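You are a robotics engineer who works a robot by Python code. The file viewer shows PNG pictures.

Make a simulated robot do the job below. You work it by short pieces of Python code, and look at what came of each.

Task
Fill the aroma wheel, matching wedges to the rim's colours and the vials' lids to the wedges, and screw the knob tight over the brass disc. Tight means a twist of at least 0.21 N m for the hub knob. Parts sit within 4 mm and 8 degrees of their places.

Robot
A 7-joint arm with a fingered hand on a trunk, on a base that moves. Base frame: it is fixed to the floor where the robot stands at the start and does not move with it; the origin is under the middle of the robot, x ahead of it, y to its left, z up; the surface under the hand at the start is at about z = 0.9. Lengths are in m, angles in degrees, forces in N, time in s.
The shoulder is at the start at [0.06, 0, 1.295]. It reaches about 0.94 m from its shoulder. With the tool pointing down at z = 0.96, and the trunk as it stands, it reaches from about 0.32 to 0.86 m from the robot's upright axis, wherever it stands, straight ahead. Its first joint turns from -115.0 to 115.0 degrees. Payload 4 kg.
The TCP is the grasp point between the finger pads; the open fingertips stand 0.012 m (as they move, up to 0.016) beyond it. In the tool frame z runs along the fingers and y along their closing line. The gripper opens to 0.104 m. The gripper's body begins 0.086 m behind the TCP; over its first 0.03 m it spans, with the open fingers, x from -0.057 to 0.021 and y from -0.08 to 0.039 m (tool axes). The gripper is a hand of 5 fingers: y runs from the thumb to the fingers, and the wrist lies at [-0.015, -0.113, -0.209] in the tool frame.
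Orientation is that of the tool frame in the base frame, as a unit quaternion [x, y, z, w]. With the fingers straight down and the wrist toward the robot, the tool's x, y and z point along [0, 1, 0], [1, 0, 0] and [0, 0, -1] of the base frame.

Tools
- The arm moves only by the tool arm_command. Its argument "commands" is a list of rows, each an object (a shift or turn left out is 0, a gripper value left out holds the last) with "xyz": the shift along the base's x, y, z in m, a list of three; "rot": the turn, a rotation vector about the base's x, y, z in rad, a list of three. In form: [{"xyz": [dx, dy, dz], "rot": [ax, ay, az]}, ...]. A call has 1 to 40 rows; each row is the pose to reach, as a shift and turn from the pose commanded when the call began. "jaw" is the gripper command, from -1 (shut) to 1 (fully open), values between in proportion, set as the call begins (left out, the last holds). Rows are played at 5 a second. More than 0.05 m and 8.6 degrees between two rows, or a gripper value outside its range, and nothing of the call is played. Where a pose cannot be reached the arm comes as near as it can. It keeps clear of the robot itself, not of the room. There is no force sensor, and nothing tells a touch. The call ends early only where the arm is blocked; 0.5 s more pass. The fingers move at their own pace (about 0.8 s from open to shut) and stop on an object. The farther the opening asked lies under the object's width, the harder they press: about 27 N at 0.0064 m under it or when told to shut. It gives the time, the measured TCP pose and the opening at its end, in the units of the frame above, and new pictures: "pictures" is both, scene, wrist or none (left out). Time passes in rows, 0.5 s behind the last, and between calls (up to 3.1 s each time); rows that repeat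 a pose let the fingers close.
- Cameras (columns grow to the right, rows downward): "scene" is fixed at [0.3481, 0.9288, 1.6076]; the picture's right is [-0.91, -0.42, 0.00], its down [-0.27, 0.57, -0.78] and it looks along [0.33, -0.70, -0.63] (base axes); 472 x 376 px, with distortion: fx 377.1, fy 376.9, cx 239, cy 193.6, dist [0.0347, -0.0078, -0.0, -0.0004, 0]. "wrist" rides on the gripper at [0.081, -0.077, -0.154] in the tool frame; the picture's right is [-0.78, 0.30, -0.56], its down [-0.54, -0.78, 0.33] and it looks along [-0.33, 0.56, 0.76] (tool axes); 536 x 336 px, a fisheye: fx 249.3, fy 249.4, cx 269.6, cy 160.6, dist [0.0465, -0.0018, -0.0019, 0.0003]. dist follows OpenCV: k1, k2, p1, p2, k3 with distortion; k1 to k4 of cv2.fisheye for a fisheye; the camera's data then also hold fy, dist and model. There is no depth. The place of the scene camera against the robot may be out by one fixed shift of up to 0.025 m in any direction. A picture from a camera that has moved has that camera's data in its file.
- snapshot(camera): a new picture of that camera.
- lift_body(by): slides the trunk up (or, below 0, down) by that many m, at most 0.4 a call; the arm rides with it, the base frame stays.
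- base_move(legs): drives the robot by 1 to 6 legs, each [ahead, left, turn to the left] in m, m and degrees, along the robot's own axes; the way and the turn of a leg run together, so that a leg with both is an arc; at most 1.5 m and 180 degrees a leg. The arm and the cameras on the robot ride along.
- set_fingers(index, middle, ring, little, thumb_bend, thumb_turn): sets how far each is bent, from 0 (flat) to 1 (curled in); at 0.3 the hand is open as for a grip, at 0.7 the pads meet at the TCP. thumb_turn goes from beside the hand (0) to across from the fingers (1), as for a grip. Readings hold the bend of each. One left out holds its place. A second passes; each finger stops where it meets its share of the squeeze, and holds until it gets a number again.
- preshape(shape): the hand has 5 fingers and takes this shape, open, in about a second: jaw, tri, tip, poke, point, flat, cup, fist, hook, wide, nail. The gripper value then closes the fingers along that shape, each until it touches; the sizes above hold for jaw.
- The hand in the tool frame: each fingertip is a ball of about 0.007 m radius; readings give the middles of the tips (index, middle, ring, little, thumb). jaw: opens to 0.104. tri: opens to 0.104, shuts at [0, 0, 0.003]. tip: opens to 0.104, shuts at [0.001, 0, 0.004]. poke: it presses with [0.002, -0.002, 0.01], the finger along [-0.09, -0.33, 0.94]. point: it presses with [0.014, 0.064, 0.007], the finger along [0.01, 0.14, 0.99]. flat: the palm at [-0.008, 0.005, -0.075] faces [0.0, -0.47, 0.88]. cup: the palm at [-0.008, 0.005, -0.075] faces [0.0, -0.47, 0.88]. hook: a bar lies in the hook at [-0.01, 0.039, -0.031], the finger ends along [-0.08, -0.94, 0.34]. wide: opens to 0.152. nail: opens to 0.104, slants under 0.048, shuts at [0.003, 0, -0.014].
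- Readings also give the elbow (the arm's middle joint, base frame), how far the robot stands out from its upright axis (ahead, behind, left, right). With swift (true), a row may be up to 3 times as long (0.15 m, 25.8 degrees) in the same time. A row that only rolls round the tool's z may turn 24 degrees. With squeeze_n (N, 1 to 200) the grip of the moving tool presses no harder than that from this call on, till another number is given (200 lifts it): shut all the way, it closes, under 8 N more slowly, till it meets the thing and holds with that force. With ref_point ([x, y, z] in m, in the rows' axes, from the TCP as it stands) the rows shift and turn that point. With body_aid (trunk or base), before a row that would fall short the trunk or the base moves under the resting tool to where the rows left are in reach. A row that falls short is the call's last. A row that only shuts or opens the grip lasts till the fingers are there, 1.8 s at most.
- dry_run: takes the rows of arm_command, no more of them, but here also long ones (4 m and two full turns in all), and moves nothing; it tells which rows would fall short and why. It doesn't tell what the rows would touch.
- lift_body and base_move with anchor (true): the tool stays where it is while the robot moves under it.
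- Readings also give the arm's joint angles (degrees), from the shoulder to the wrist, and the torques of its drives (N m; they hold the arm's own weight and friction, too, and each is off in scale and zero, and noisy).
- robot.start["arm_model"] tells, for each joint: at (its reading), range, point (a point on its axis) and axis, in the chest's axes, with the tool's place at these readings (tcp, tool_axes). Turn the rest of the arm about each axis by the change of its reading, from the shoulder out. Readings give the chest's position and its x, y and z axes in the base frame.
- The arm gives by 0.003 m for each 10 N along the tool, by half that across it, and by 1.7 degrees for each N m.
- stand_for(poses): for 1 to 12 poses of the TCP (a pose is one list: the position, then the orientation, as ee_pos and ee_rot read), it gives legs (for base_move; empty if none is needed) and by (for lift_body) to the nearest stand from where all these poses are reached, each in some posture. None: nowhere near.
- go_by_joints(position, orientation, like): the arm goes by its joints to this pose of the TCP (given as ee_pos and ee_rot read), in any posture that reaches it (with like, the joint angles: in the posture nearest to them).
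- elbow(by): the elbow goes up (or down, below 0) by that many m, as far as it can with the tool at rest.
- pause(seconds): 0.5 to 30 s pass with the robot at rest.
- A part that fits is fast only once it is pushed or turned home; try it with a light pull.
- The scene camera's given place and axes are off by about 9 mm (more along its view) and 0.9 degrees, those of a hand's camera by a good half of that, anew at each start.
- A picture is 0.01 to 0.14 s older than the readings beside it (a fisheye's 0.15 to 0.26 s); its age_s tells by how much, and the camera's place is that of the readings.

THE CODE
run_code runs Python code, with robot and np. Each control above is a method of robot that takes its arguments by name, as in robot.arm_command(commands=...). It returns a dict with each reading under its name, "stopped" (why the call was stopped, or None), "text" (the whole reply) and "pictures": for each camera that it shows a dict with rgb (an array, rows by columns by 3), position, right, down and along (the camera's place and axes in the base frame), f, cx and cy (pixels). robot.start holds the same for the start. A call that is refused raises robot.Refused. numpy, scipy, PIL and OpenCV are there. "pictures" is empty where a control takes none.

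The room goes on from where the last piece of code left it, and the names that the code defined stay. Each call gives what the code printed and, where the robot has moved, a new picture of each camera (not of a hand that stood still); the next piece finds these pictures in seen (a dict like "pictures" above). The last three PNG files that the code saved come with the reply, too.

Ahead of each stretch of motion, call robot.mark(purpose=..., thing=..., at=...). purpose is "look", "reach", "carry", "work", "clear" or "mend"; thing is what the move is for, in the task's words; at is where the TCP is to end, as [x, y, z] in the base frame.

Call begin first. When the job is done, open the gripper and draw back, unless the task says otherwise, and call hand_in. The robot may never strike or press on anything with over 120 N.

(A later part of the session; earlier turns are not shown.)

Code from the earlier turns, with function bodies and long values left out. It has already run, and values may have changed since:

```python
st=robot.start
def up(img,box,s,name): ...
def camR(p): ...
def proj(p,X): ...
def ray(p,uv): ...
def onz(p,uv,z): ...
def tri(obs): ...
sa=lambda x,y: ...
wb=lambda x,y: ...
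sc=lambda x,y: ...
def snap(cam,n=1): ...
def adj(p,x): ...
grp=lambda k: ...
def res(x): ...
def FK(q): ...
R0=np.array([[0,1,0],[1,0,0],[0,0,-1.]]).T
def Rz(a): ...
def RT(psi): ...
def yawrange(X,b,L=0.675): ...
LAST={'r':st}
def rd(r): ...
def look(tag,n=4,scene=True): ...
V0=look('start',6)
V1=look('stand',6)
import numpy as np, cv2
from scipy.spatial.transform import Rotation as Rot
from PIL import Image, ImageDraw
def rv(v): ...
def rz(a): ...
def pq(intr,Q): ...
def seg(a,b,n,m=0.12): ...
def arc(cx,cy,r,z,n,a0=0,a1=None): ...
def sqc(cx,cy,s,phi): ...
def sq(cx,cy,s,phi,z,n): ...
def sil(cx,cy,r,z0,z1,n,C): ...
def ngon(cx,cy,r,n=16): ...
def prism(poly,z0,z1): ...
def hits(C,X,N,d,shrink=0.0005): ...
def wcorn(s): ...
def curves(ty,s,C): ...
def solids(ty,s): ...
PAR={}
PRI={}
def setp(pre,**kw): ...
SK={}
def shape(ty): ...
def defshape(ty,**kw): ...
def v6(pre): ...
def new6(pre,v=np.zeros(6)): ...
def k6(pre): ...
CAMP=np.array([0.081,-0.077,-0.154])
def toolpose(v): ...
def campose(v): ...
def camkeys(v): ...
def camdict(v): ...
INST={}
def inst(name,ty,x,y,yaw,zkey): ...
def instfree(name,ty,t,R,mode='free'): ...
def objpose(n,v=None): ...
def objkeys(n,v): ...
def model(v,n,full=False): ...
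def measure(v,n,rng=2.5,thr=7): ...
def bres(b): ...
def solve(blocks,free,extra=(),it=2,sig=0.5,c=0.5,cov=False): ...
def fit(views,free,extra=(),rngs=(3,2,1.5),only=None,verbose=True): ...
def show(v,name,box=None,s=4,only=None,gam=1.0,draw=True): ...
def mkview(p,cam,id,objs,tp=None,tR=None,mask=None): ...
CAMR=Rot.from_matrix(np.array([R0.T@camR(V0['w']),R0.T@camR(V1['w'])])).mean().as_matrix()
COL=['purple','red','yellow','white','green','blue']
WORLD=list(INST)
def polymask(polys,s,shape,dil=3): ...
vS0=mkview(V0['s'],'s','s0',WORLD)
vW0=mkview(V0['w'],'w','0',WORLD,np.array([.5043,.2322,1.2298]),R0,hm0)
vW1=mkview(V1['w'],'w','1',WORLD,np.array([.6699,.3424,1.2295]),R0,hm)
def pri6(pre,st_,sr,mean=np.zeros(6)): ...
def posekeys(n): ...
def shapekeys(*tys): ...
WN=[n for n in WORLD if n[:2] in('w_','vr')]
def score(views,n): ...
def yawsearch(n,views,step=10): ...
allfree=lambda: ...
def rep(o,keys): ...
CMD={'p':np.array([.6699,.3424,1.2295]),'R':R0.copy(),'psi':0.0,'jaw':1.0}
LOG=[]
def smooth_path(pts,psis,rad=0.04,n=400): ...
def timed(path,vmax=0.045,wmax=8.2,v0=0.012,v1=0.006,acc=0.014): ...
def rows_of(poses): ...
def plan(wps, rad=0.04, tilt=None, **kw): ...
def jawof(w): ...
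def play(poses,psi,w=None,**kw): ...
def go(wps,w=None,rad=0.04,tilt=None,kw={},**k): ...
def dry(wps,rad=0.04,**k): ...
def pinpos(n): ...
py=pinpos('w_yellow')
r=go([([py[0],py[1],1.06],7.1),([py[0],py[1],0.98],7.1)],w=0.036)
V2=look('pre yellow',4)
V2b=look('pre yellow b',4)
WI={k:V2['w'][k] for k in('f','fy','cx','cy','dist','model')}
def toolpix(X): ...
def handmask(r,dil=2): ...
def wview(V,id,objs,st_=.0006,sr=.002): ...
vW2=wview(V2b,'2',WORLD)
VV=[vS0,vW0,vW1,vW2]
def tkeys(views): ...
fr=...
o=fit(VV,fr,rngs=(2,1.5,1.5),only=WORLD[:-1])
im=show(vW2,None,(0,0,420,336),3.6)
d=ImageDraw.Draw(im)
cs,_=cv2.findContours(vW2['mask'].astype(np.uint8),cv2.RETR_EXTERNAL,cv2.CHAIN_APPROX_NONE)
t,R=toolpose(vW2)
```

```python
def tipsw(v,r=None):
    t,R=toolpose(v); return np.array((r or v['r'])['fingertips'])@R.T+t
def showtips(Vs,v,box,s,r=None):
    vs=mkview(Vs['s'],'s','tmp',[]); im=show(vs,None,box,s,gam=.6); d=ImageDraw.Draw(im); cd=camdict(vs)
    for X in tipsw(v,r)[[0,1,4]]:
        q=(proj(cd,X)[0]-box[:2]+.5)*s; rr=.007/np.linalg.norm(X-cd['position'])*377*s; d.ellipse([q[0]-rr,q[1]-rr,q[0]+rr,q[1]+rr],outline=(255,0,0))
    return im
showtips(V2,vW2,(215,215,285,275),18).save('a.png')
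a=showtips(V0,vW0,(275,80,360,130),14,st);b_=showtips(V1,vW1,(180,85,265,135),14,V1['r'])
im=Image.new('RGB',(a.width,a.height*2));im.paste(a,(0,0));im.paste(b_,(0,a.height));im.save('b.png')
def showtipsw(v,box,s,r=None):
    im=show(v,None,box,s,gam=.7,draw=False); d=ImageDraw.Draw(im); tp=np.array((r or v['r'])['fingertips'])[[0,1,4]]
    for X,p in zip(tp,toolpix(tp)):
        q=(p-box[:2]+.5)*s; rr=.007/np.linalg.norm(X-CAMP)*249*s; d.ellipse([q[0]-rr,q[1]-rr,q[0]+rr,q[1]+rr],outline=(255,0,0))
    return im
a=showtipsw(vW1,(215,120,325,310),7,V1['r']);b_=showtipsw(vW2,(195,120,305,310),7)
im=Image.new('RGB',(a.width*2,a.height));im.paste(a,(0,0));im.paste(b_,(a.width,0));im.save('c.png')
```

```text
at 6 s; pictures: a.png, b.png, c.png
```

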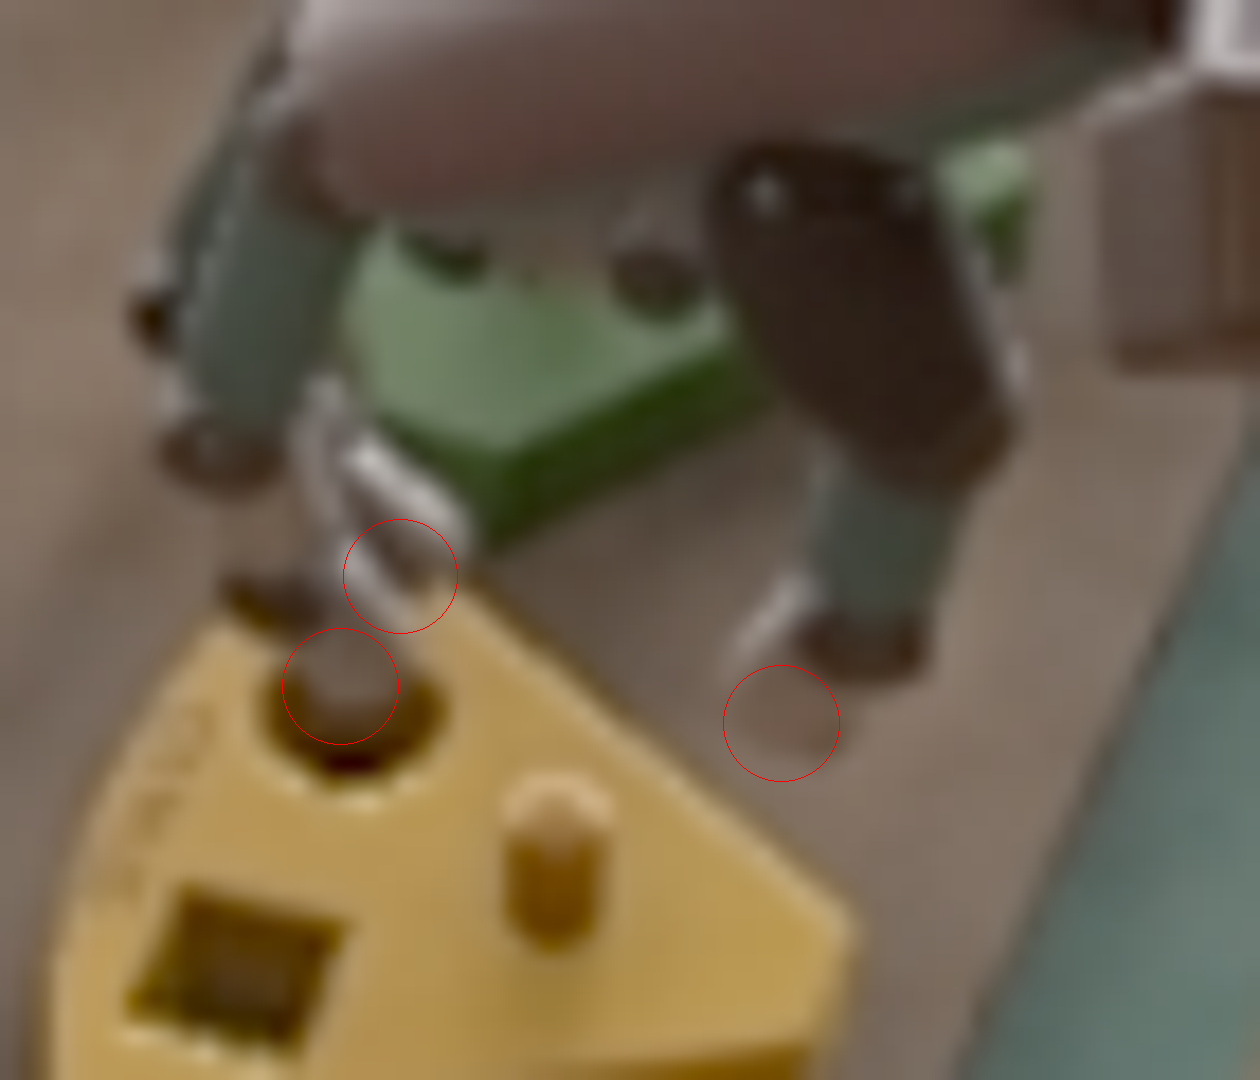

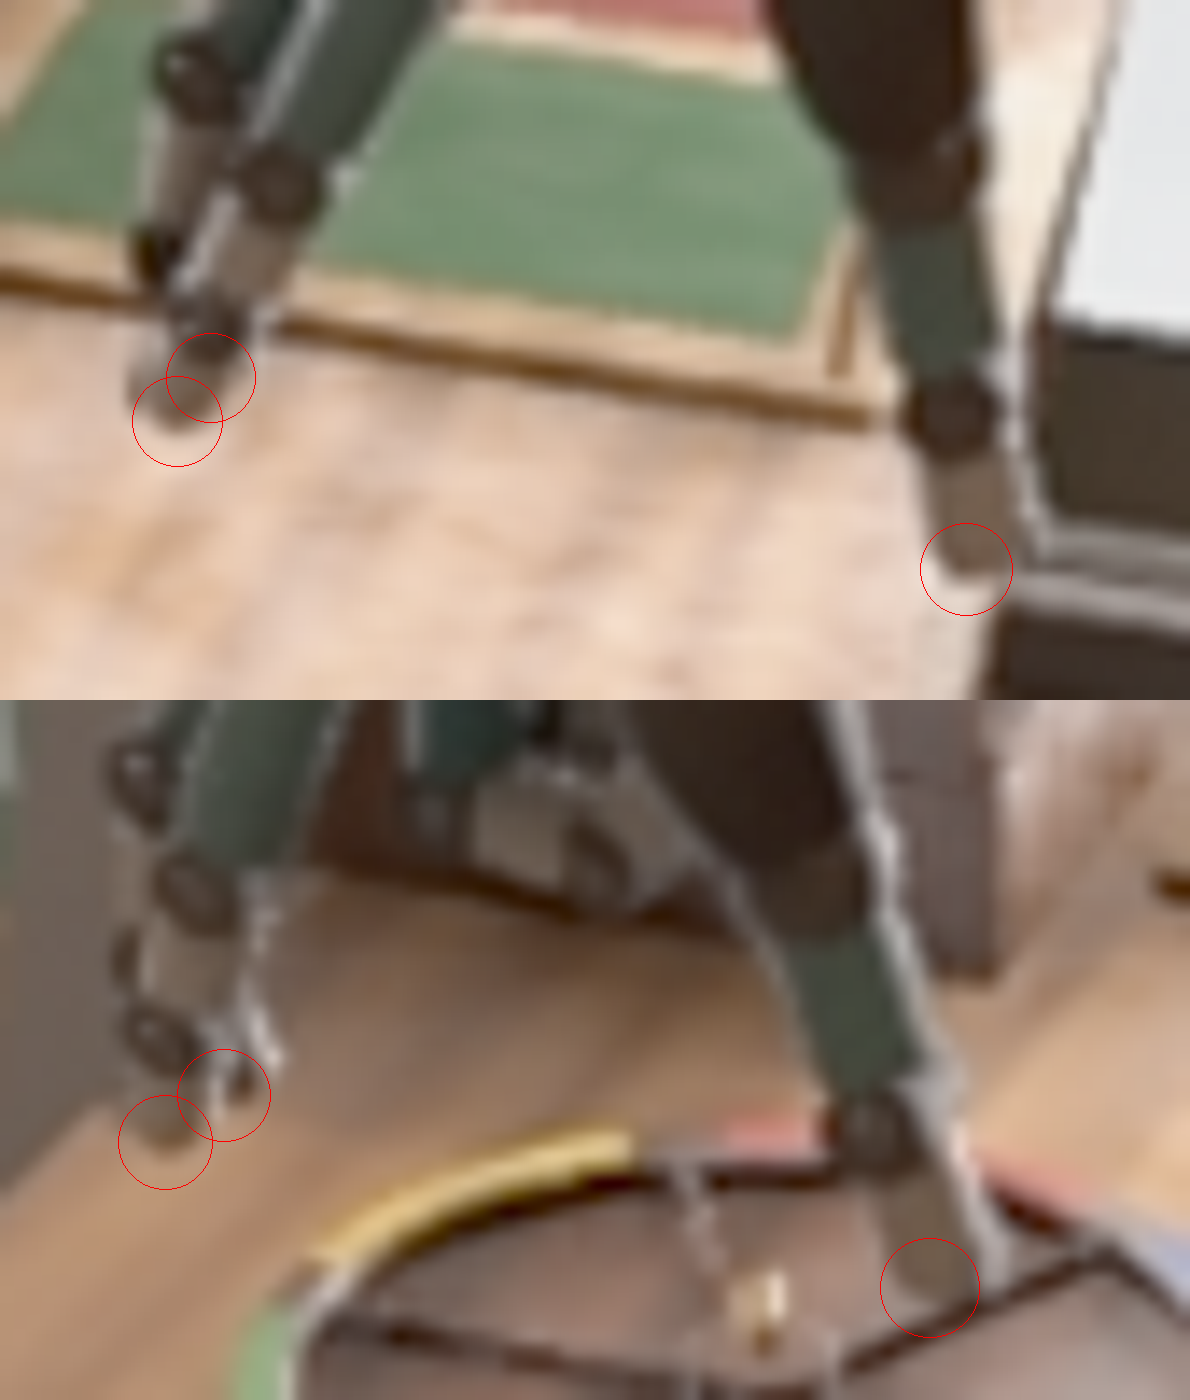

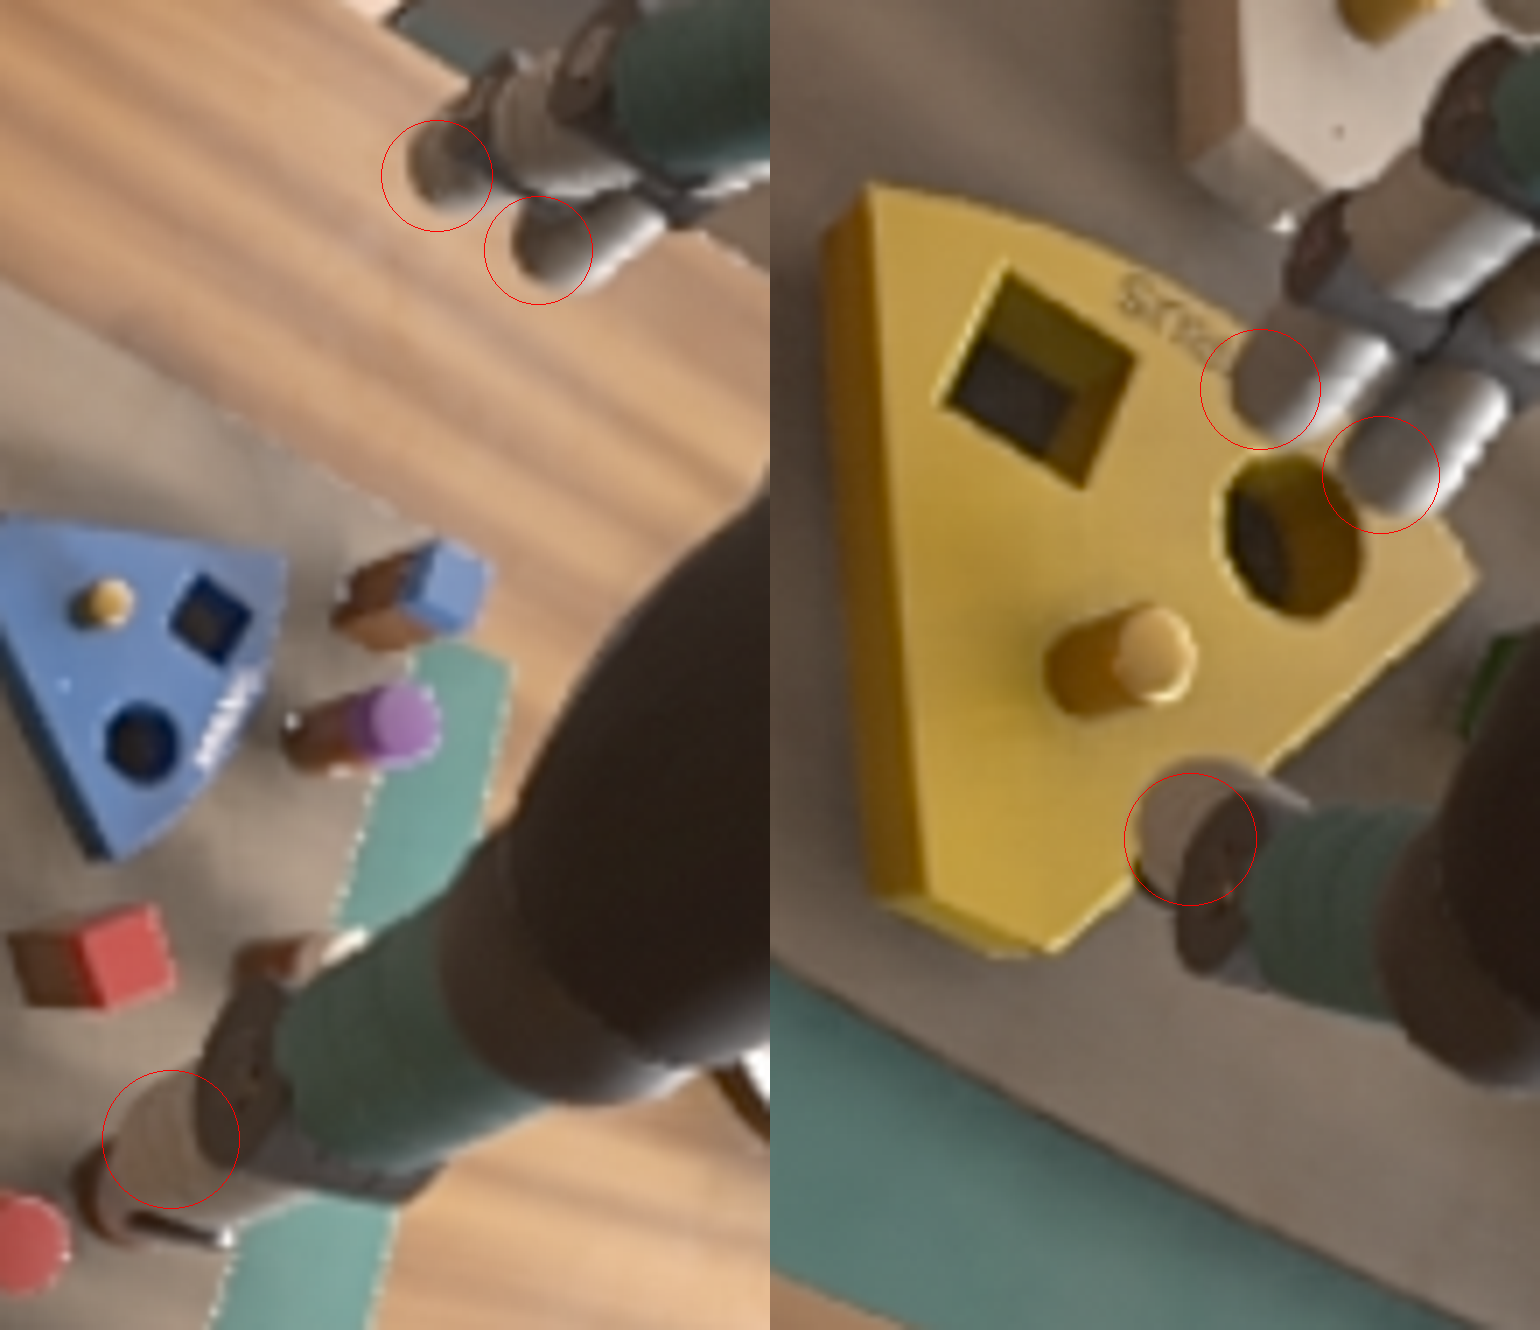

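```python
print(V2['w']['age_s'],V2b['w']['age_s'])
PRI['he.x']=(-.0015,.0015);PRI['he.y']=(.0013,.0015);PRI['he.z']=(.0025,.0005)
o=fit(VV,fr,rngs=(2,1.5),only=WORLD[:-1]);rep(o,k6('he')+['zmat'])
t,R=toolpose(vW2);py=pinpos('w_yellow');print(t,py,R.T@(py-t))
off=t-CMD['p'];print(off)
tgt=np.r_[py[:2],0.9475]-RT(7.1)@[0,.002,0]
robot.mark(purpose='reach',thing='yellow wedge',at=tgt.tolist())
r=go([(tgt-off,7.1)],v0=.012,v1=.005,acc=.006)
V3=look('at yellow',3)
v3=wview(V3,'3',WORLD);o=fit([v3],k6('T3'),rngs=(4,2,1.5));t,R=toolpose(v3);print(v6('T3'),R.T@(py-t))
showtipsw(v3,(195,120,335,280),8).save('a.png')
showtips(V3,v3,(215,225,285,285),16).save('b.png')
```

```text
0.152 0.152
fit n 6679 med px 0.180
he.x -0.0019(1.5)  he.y 0.0016(1.5)  he.z 0.0025(0.5)  he.a -0.0010(1.4)  he.b 0.0023(1.3)  he.c 0.0014(3.1)  zmat 0.9129(1.1)
[0.562  0.4328 0.9832] [0.5637 0.4314 0.9326] [-0.0015  0.0017  0.0505]
[-0.0003 -0.      0.0032]
t 7.2 rows 4 cmd [0.562  0.4311 0.9443] psi 7.1 err mm [-0.6 -1.3  1.1] deg [-0.18  0.31 -0.04] w 0.0366 stopped None
fit n 877 med px 0.189
[-0.0005  0.0005  0.0019 -0.0009 -0.0016 -0.0002] [0.001  0.0033 0.0147]
at 7 s; pictures: scene, wrist, a.png, b.png
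```

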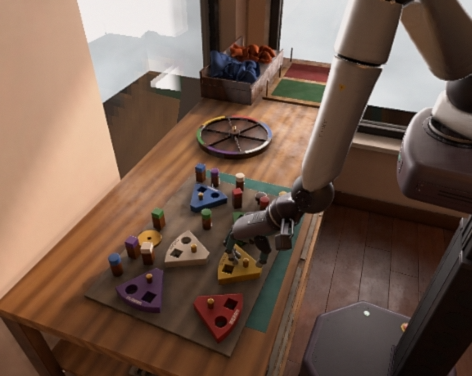

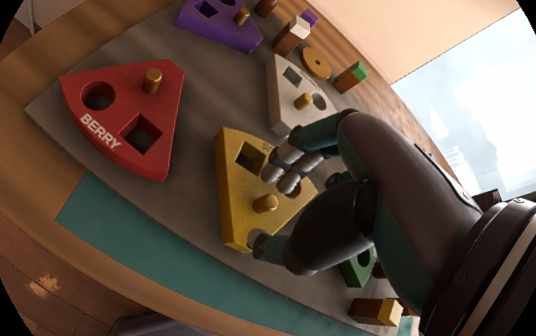

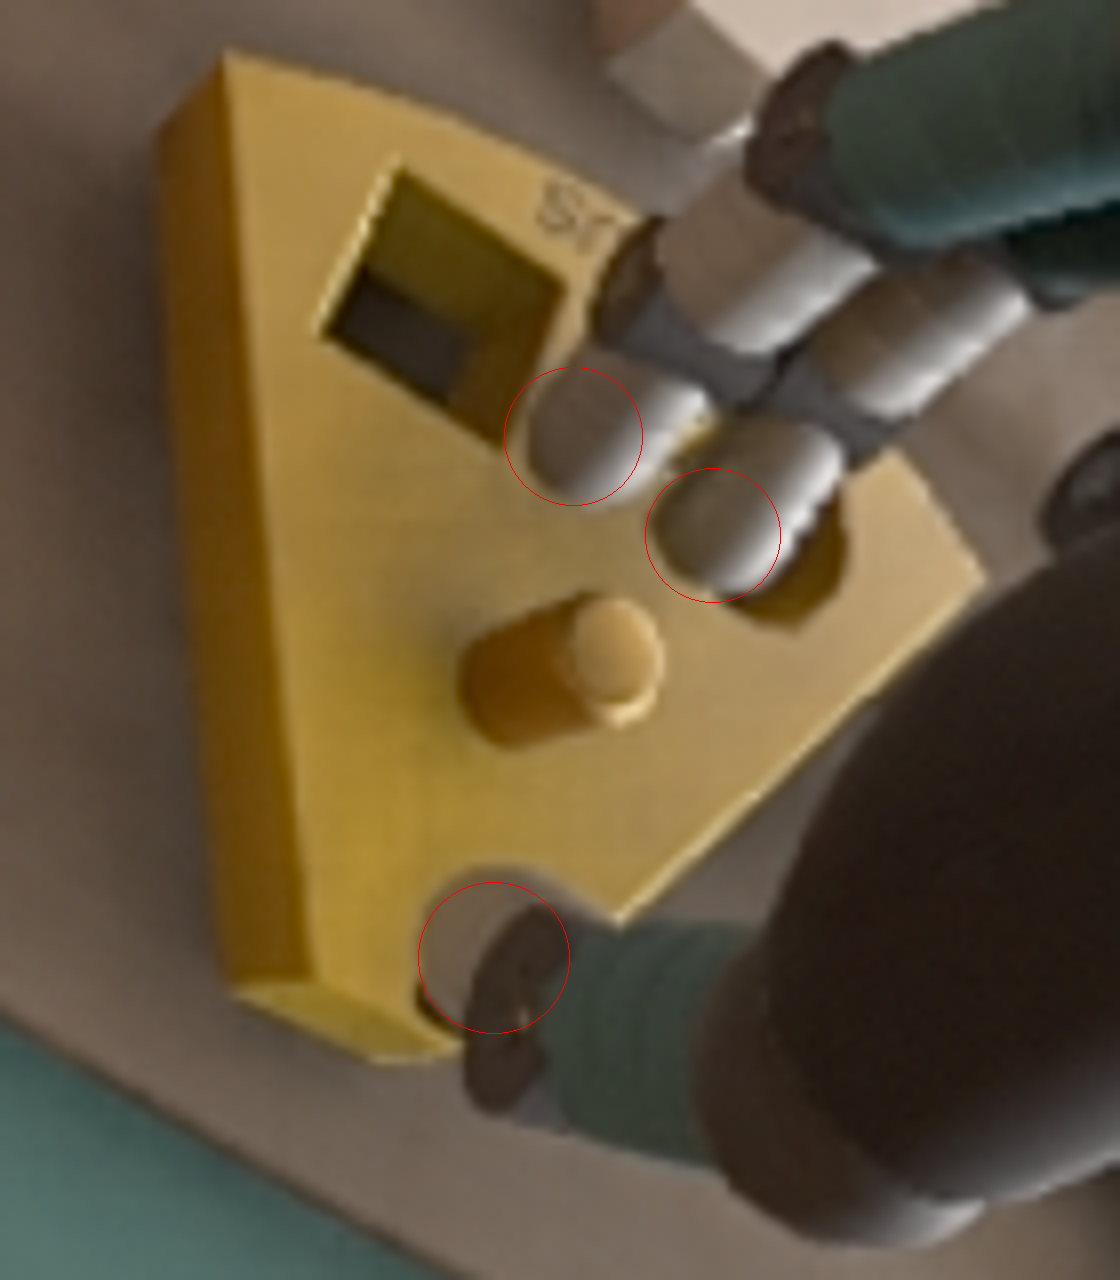

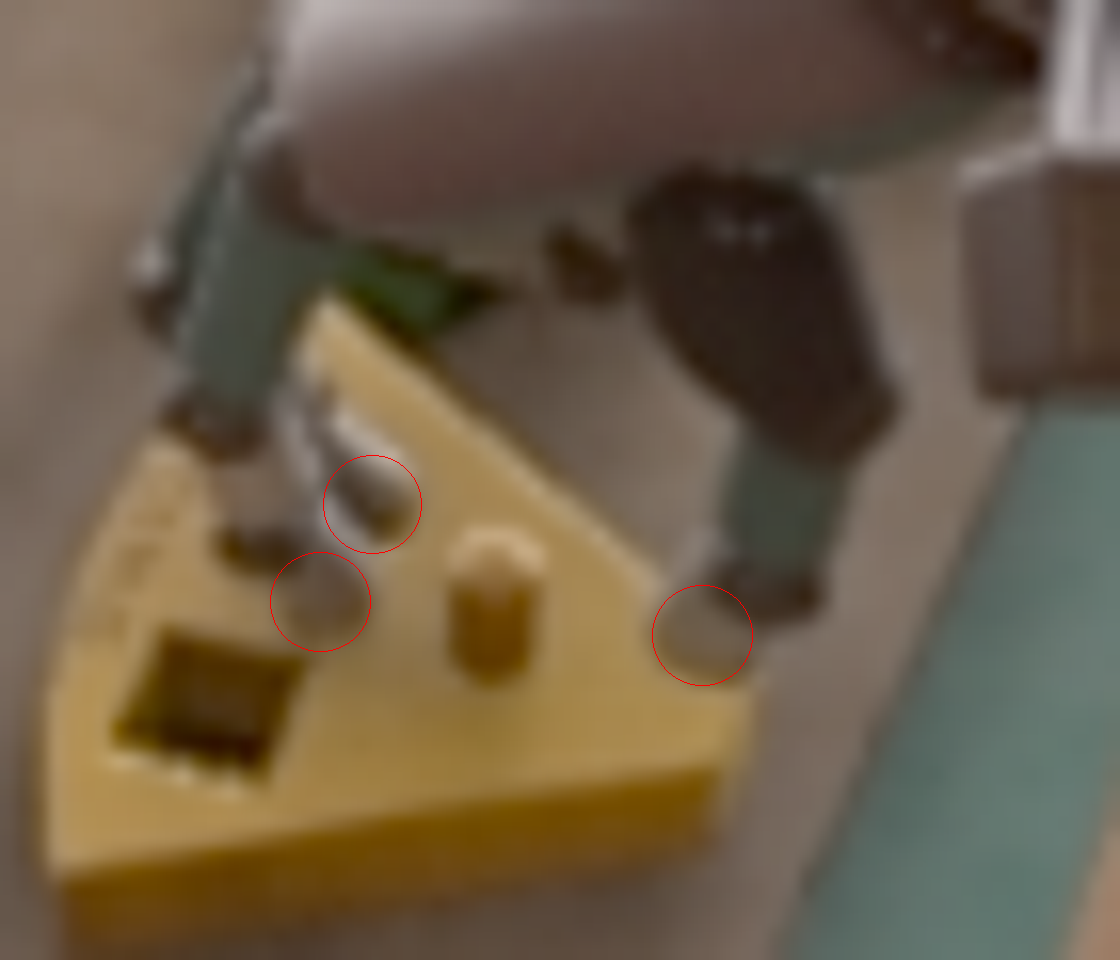

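```python
r=play([(CMD['p'],CMD['R'])],CMD['psi'],w=0,squeeze_n=15); print(r['text'])
V4=look('grip yellow',3)
def tofree(n,new,v=None,mode='free'):
    t,R=objpose(n,v)
    if mode=='hand':
        tt,RR=toolpose(v); t,R=RR.T@(t-tt),RR.T@R
    instfree(new,INST[n]['ty'],t,R,mode)
CUR=[n for n in WORLD if n!='w_yellow']
v4=wview(V4,'4',CUR);o=fit([v4],k6('T4'),rngs=(4,2,1.5));print(v6('T4'))
tofree('w_yellow','wy_4');v4['objs'].append('wy_4');o=fit([v4],k6('wy_4'),only=['wy_4'],rngs=(4,3,2,1.5));rep(o,k6('wy_4'));print(objpose('w_yellow')[0])
showtipsw(v4,(195,120,335,280),8).save('a.png');show(v4,'b.png',(195,120,335,280),8)
```

```text
t 9.3 rows 1 cmd [0.562  0.4311 0.9443] psi 7.1 err mm [-0.9 -1.5  0.9] deg [-0.18  0.31 -0.04] w 0.0061 stopped None
time: 9.3
ee_pos: [0.5611, 0.4296, 0.9452]
ee_rot: [0.662, 0.749, -0.003, -0.001]
gripper_width: 0.0061
shape: tri
bend: [0.67, 0.72, 0.97, 0.98, 0.66, 1.0]
fingertips: [[0.0089, 0.0106, 0.0041], [-0.009, 0.003, 0.0021], [-0.0252, -0.0077, -0.0592], [-0.0362, -0.0076, -0.0646], [-0.0001, -0.0099, 0.0017]]
joint angles: [-49.2, 54.8, 3.3, 112.0, -117.8, 30.9, 157.9]
joint torques: [0.48, -18.95, 0.06, -2.62, -0.26, 0.84, 0.08]
elbow: [0.4125, 0.326, 1.4952]
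joints allow a turn about the tool's z of: [170.0, -30.0]
trunk travel left (down, up): [-0.875, 0.115]
robot x, y, heading: [0.1662, 0.1099, 0.3]
stands out: [0.444, 0.276, 0.349, 0.276]
chest position: [0.1669, 0.1133, 1.2945]
chest axes: [[1.0, 0.0001, -0.0011], [-0.0001, 1.0, -0.0019], [0.0011, 0.0019, 1.0]]
fit n 783 med px 0.201
[-0.0003  0.0001  0.001  -0.0006 -0.0012 -0.0007]
fit n 67 med px 0.152
wy_4.x 0.5050(0.5)  wy_4.y 0.4252(0.5)  wy_4.z 0.9137(1.3)  wy_4.a 0.0097(15.2)  wy_4.b 0.0096(10.6)  wy_4.c -0.0104(7.9)
[0.5088 0.4244 0.9129]
at 9 s; pictures: scene, wrist, a.png, b.png
```

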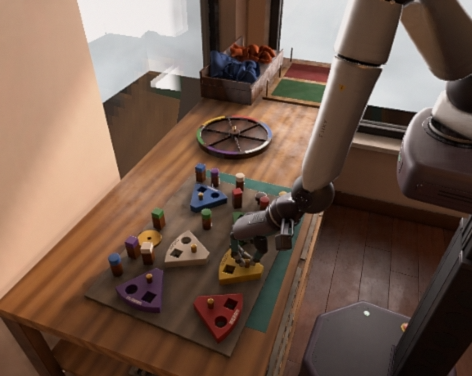

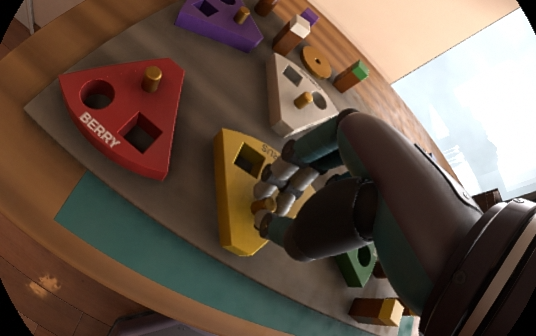

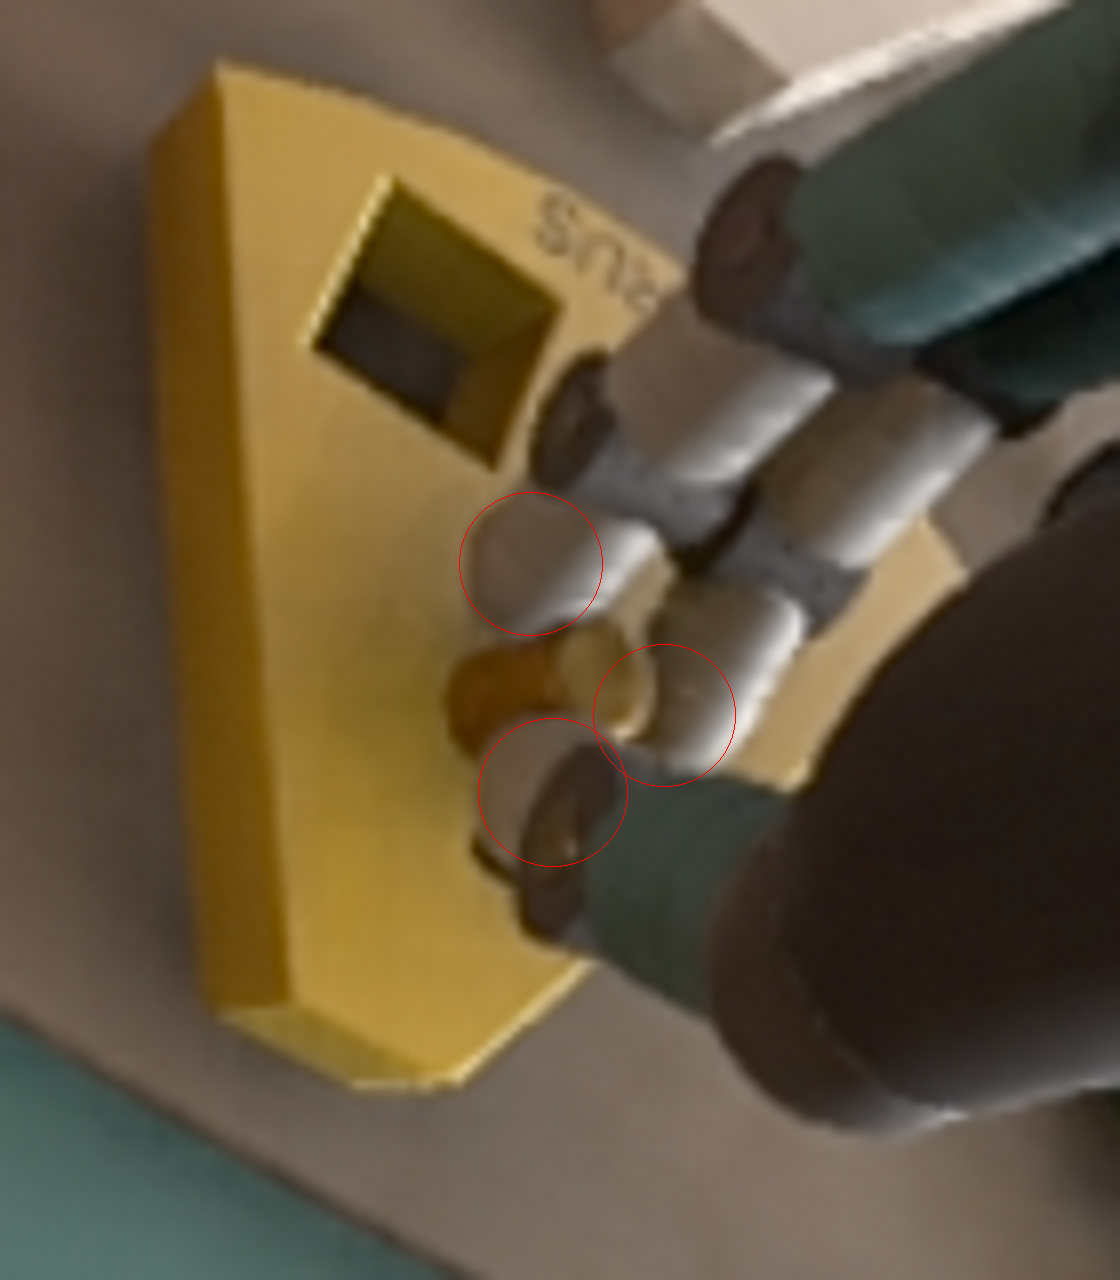

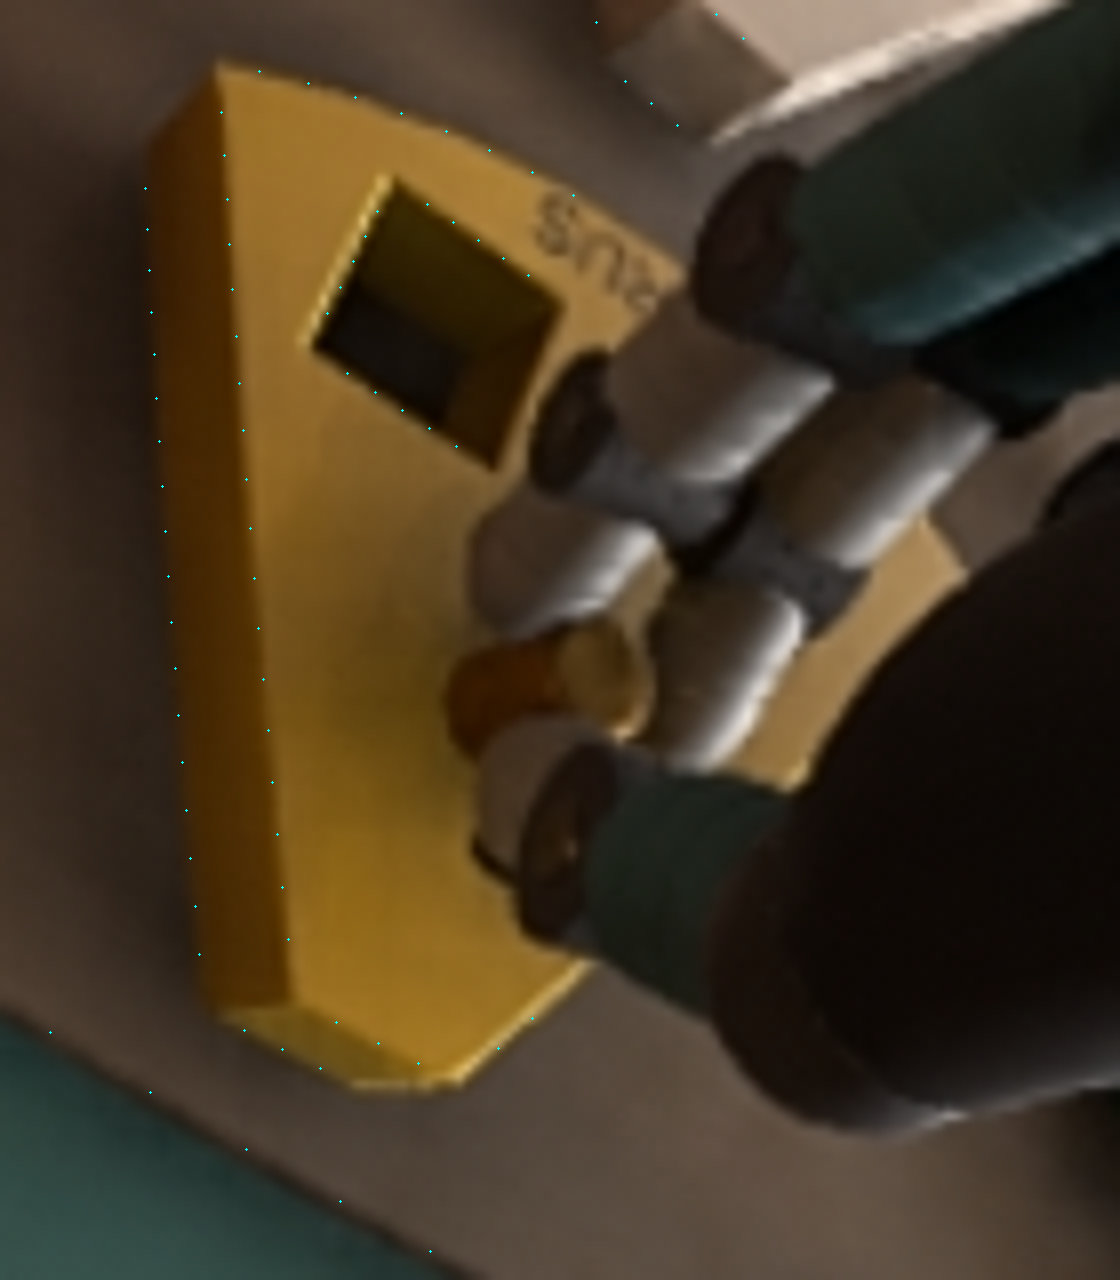

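```python
robot.mark(purpose='carry',thing='yellow wedge',at=[0.892,-0.104,0.945])
r=go([(CMD['p']+[0,0,0.075],7.1)],v0=.008,v1=.015,acc=.01); print(r['fingertips'])
V5=look('lift yellow',3)
v5=wview(V5,'5',CUR);o=fit([v5],k6('T5'),rngs=(4,2,1.5));print(v6('T5'))
tofree('wy_4','wy_h',v4,'hand');v5['objs'].append('wy_h');o=fit([v5],k6('wy_h'),only=['wy_h'],rngs=(4,3,2,1.5));rep(o,k6('wy_h'))
def tiltof(R): return np.degrees(np.array([-R[1,2],R[0,2]])),np.degrees(np.arctan2(R[1,0],R[0,0]))
print(tiltof(objpose('wy_h',v5)[1]))
show(v5,'b.png',(195,120,335,280),8)
```

```text
t 10.8 rows 5 cmd [0.562  0.4311 1.0193] psi 7.1 err mm [-1.1 -2.   0.8] deg [-0.26  0.23 -0.04] w 0.0022 stopped None
[[0.0099, 0.0094, 0.0047], [-0.0086, 0.0024, 0.0016], [-0.0246, -0.0048, -0.0664], [-0.0368, -0.0058, -0.0705], [-0.0001, -0.0088, 0.0026]]
fit n 1020 med px 0.207
[-0.     -0.0003 -0.0008  0.002  -0.0012 -0.0011]
fit n 72 med px 0.172
wy_h.x 0.0010(0.6)  wy_h.y -0.0572(0.4)  wy_h.z 0.0282(1.4)  wy_h.a 0.0891(12.4)  wy_h.b 0.0017(11.4)  wy_h.c -0.0324(8.0)
(array([0.0487, 5.6613]), np.float64(8.425763134916025))
at 11 s; pictures: scene, wrist, b.png
```

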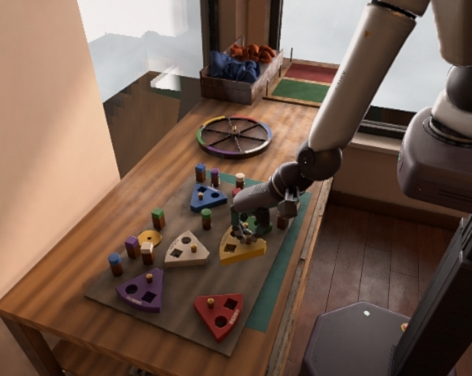

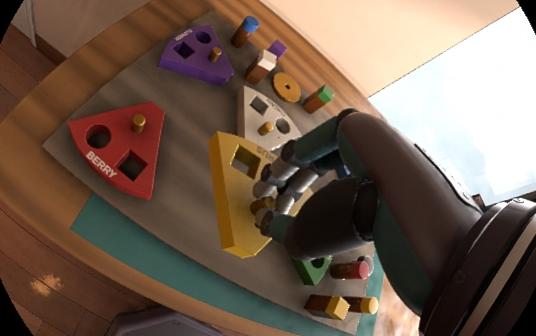

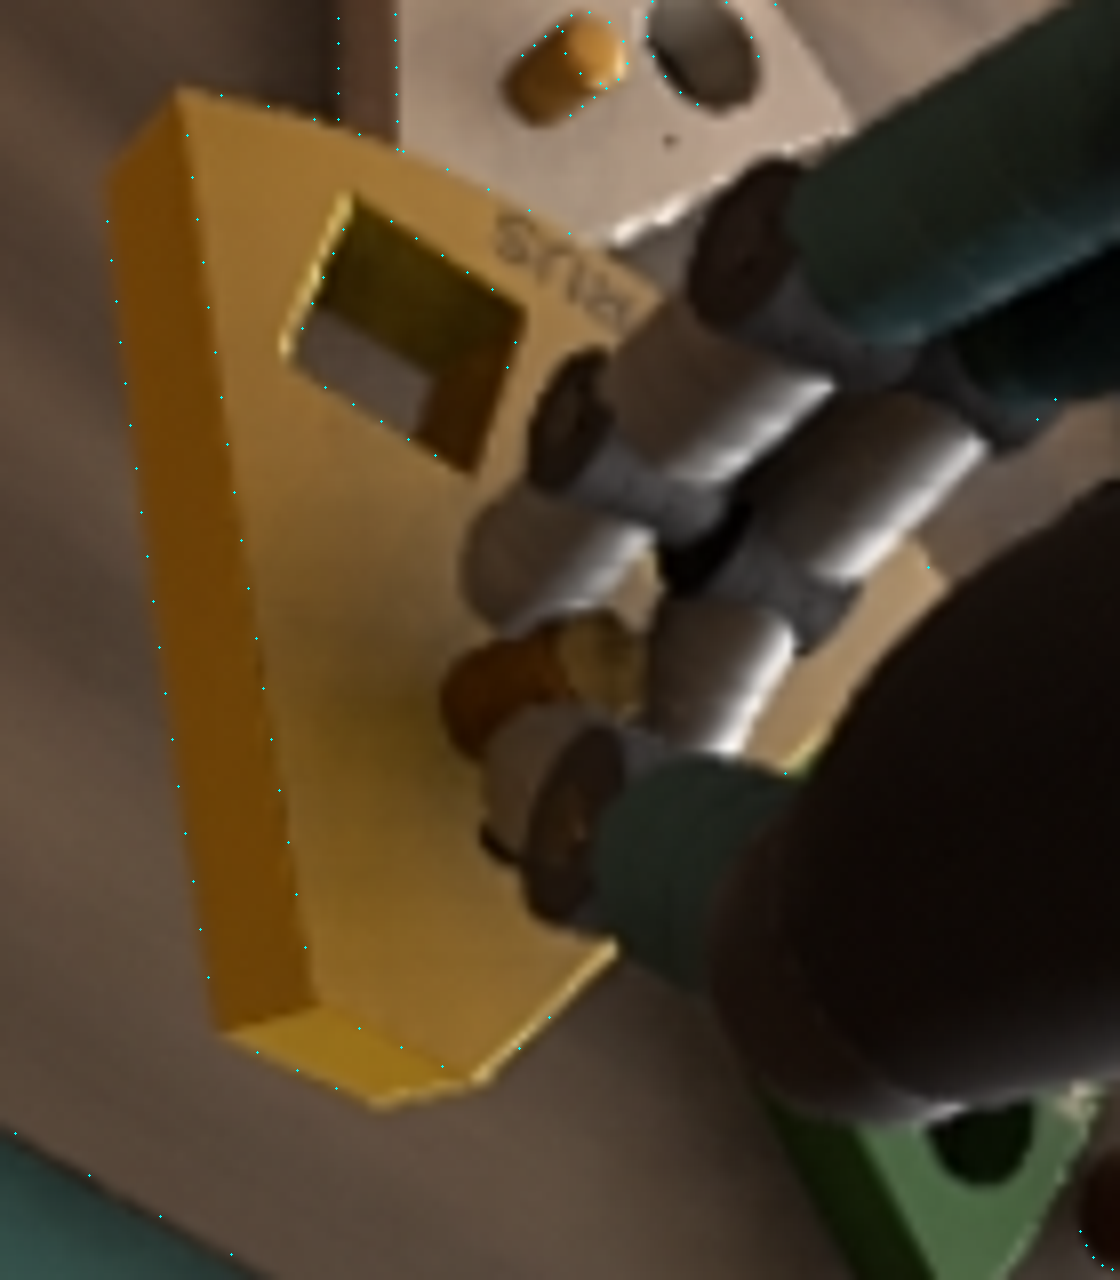

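```python
PAR['ztab']=.905;PRI['ztab']=(.905,.003)
for k in shapekeys('wheel'): PRI[k]=(PAR[k],.02 if k[-3:]=='.ca' else .001)
o=fit([vS0,vW0,vW1],posekeys('wheel0')+['ztab']+shapekeys('wheel'),only=['wheel0'],rngs=(1.5,1.2,1.2,1.));rep(o,posekeys('wheel0')+['ztab']+shapekeys('wheel'))
show(vS0,'a.png',(185,105,285,170),12,only=['wheel0'])
SEC=dict(green=0,purple=1,white=2,blue=3,red=4,yellow=5)
def slot(c,z,wh='wheel0'): return np.array([PAR[wh+'.x'],PAR[wh+'.y'],z]),rz(PAR[wh+'.c']+SEC[c]*np.pi/3)
def inhand(n):
    d=v6(n); return d[:3],rv(d[3:])@INST[n]['R']
def toolfor(n,t,R):
    th,Rh=inhand(n); Rt=R@Rh.T; return t-Rt@th,Rt
def split(R,near=0):
    z=-R[:,2]; ax=np.cross([0,0,1],z); s=np.linalg.norm(ax); tilt=ax/max(s,1e-12)*np.arcsin(s)
    M=rv(tilt).T@R@R0.T; psi=np.degrees(np.arctan2(M[1,0],M[0,0])); psi=(psi-near+180)%360-180+near; return psi,tilt
tt,Rt=toolfor('wy_h',*slot('yellow',0.945));psi,tl=split(Rt);print(tt,psi,np.degrees(tl))
wps=[(CMD['p']+[0.02,-0.04,0.025],5),([tt[0]-.02,tt[1]+.03,1.04],psi),(tt,psi)]
poses,_=plan(wps,.06,tl);print(len(poses),robot.dry_run(commands=rows_of(poses))['text'])
```

```text
fit n 277 med px 0.281
wheel0.x 0.8415(0.6)  wheel0.y -0.0863(1.3)  wheel0.c 0.6884(5.5)  ztab 0.9050(1.1)  wheel.Ro 0.1251(0.4)  wheel.Ri 0.1222(0.4)  wheel.h 0.0168(0.6)  wheel.ca 0.4237(5.0)  wheel.Rb 0.1287(0.6)
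[ 0.8916 -0.1072  0.9785] -21.952476397609246 [-2.7271 -4.74    0.    ]
18 every row is in reach
fingertips at the last pose, as now bent (base frame): [[0.903, -0.103, 0.975], [0.889, -0.118, 0.978], [0.871, -0.127, 1.045], [0.865, -0.137, 1.049], [0.882, -0.105, 0.976]]
at 11 s; pictures: scene, wrist, a.png
```

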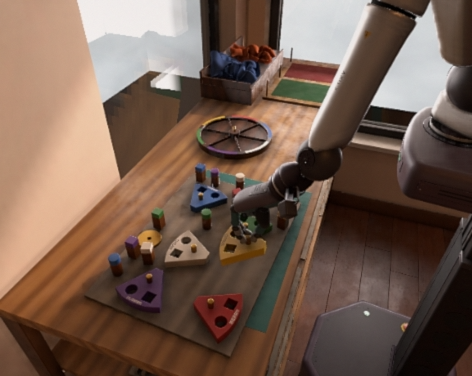

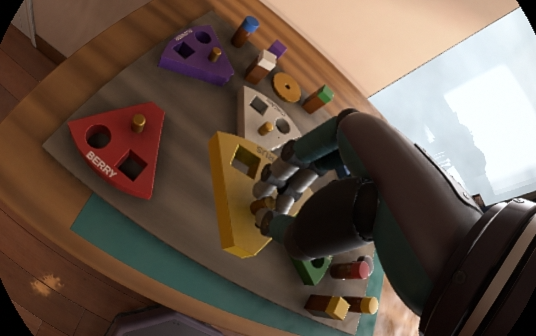

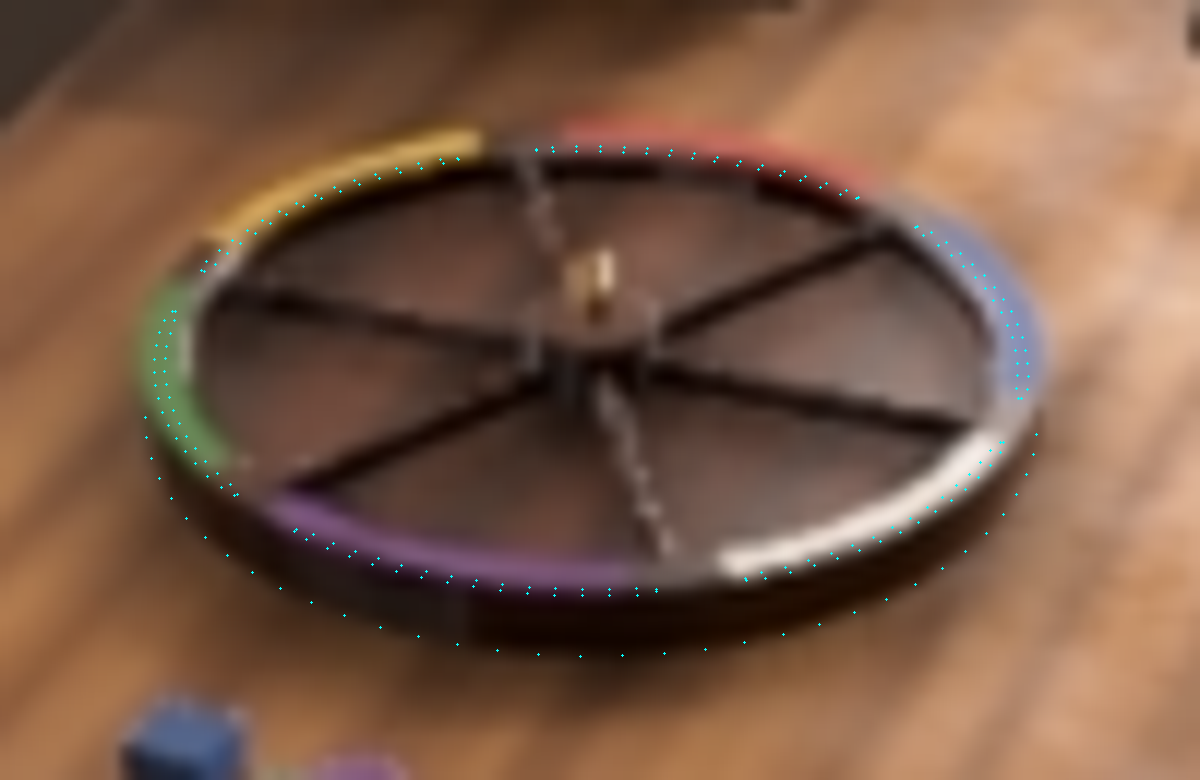

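```python
setp('wheel0',x=.842,y=-.088,c=np.radians(36.5))
tt,Rt=toolfor('wy_h',*slot('yellow',0.950));psi,tl=split(Rt);print(tt,psi,np.degrees(tl))
wps=[(CMD['p']+[0.02,-0.04,0.025],5),([tt[0]-.02,tt[1]+.03,1.04],psi),(tt,psi)]
r=go(wps,rad=.06,tilt=tl);print(r['text'])
V6=look('hover yellow',4)
up(V6['w']['img'].astype(np.uint8),(0,0,400,336),3.8,'b.png')
up(V6['s']['img'].astype(np.uint8),(175,80,295,170),10,'a.png')
```

```text
[ 0.891  -0.1114  0.9835] -24.896592620054747 [-2.967  -4.5937  0.    ]
t 15.5 rows 18 cmd [ 0.891  -0.1114  0.9835] psi -24.9 err mm [-0.8 -1.1  1.2] deg [-0.02  0.11  0.05] w 0.0022 stopped None
time: 15.5
ee_pos: [0.8902, -0.1125, 0.9847]
ee_rot: [0.842, 0.538, 0.019, 0.043]
gripper_width: 0.0022
shape: tri
bend: [0.67, 0.72, 1.0, 1.0, 0.68, 1.0]
fingertips: [[0.0108, 0.0092, 0.0039], [-0.0098, 0.0006, 0.0014], [-0.0245, -0.0037, -0.0649], [-0.0368, -0.0058, -0.0705], [-0.0036, -0.0058, 0.0006]]
joint angles: [10.5, 67.4, -13.7, 69.3, -129.0, -3.4, 143.7]
joint torques: [-0.31, -26.18, -1.79, -7.02, 0.08, 0.94, 0.05]
elbow: [0.5452, 0.0526, 1.4281]
joints allow a turn about the tool's z of: [10.0, -90.0]
trunk travel left (down, up): [-0.875, 0.115]
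robot x, y, heading: [0.1662, 0.1099, 0.3]
stands out: [0.76, 0.276, 0.276, 0.284]
chest position: [0.1678, 0.1097, 1.2939]
chest axes: [[1.0, 0.0001, -0.0022], [-0.0001, 1.0, 0.0], [0.0022, 0.0, 1.0]]
at 16 s; pictures: scene, wrist, b.png, a.png
```

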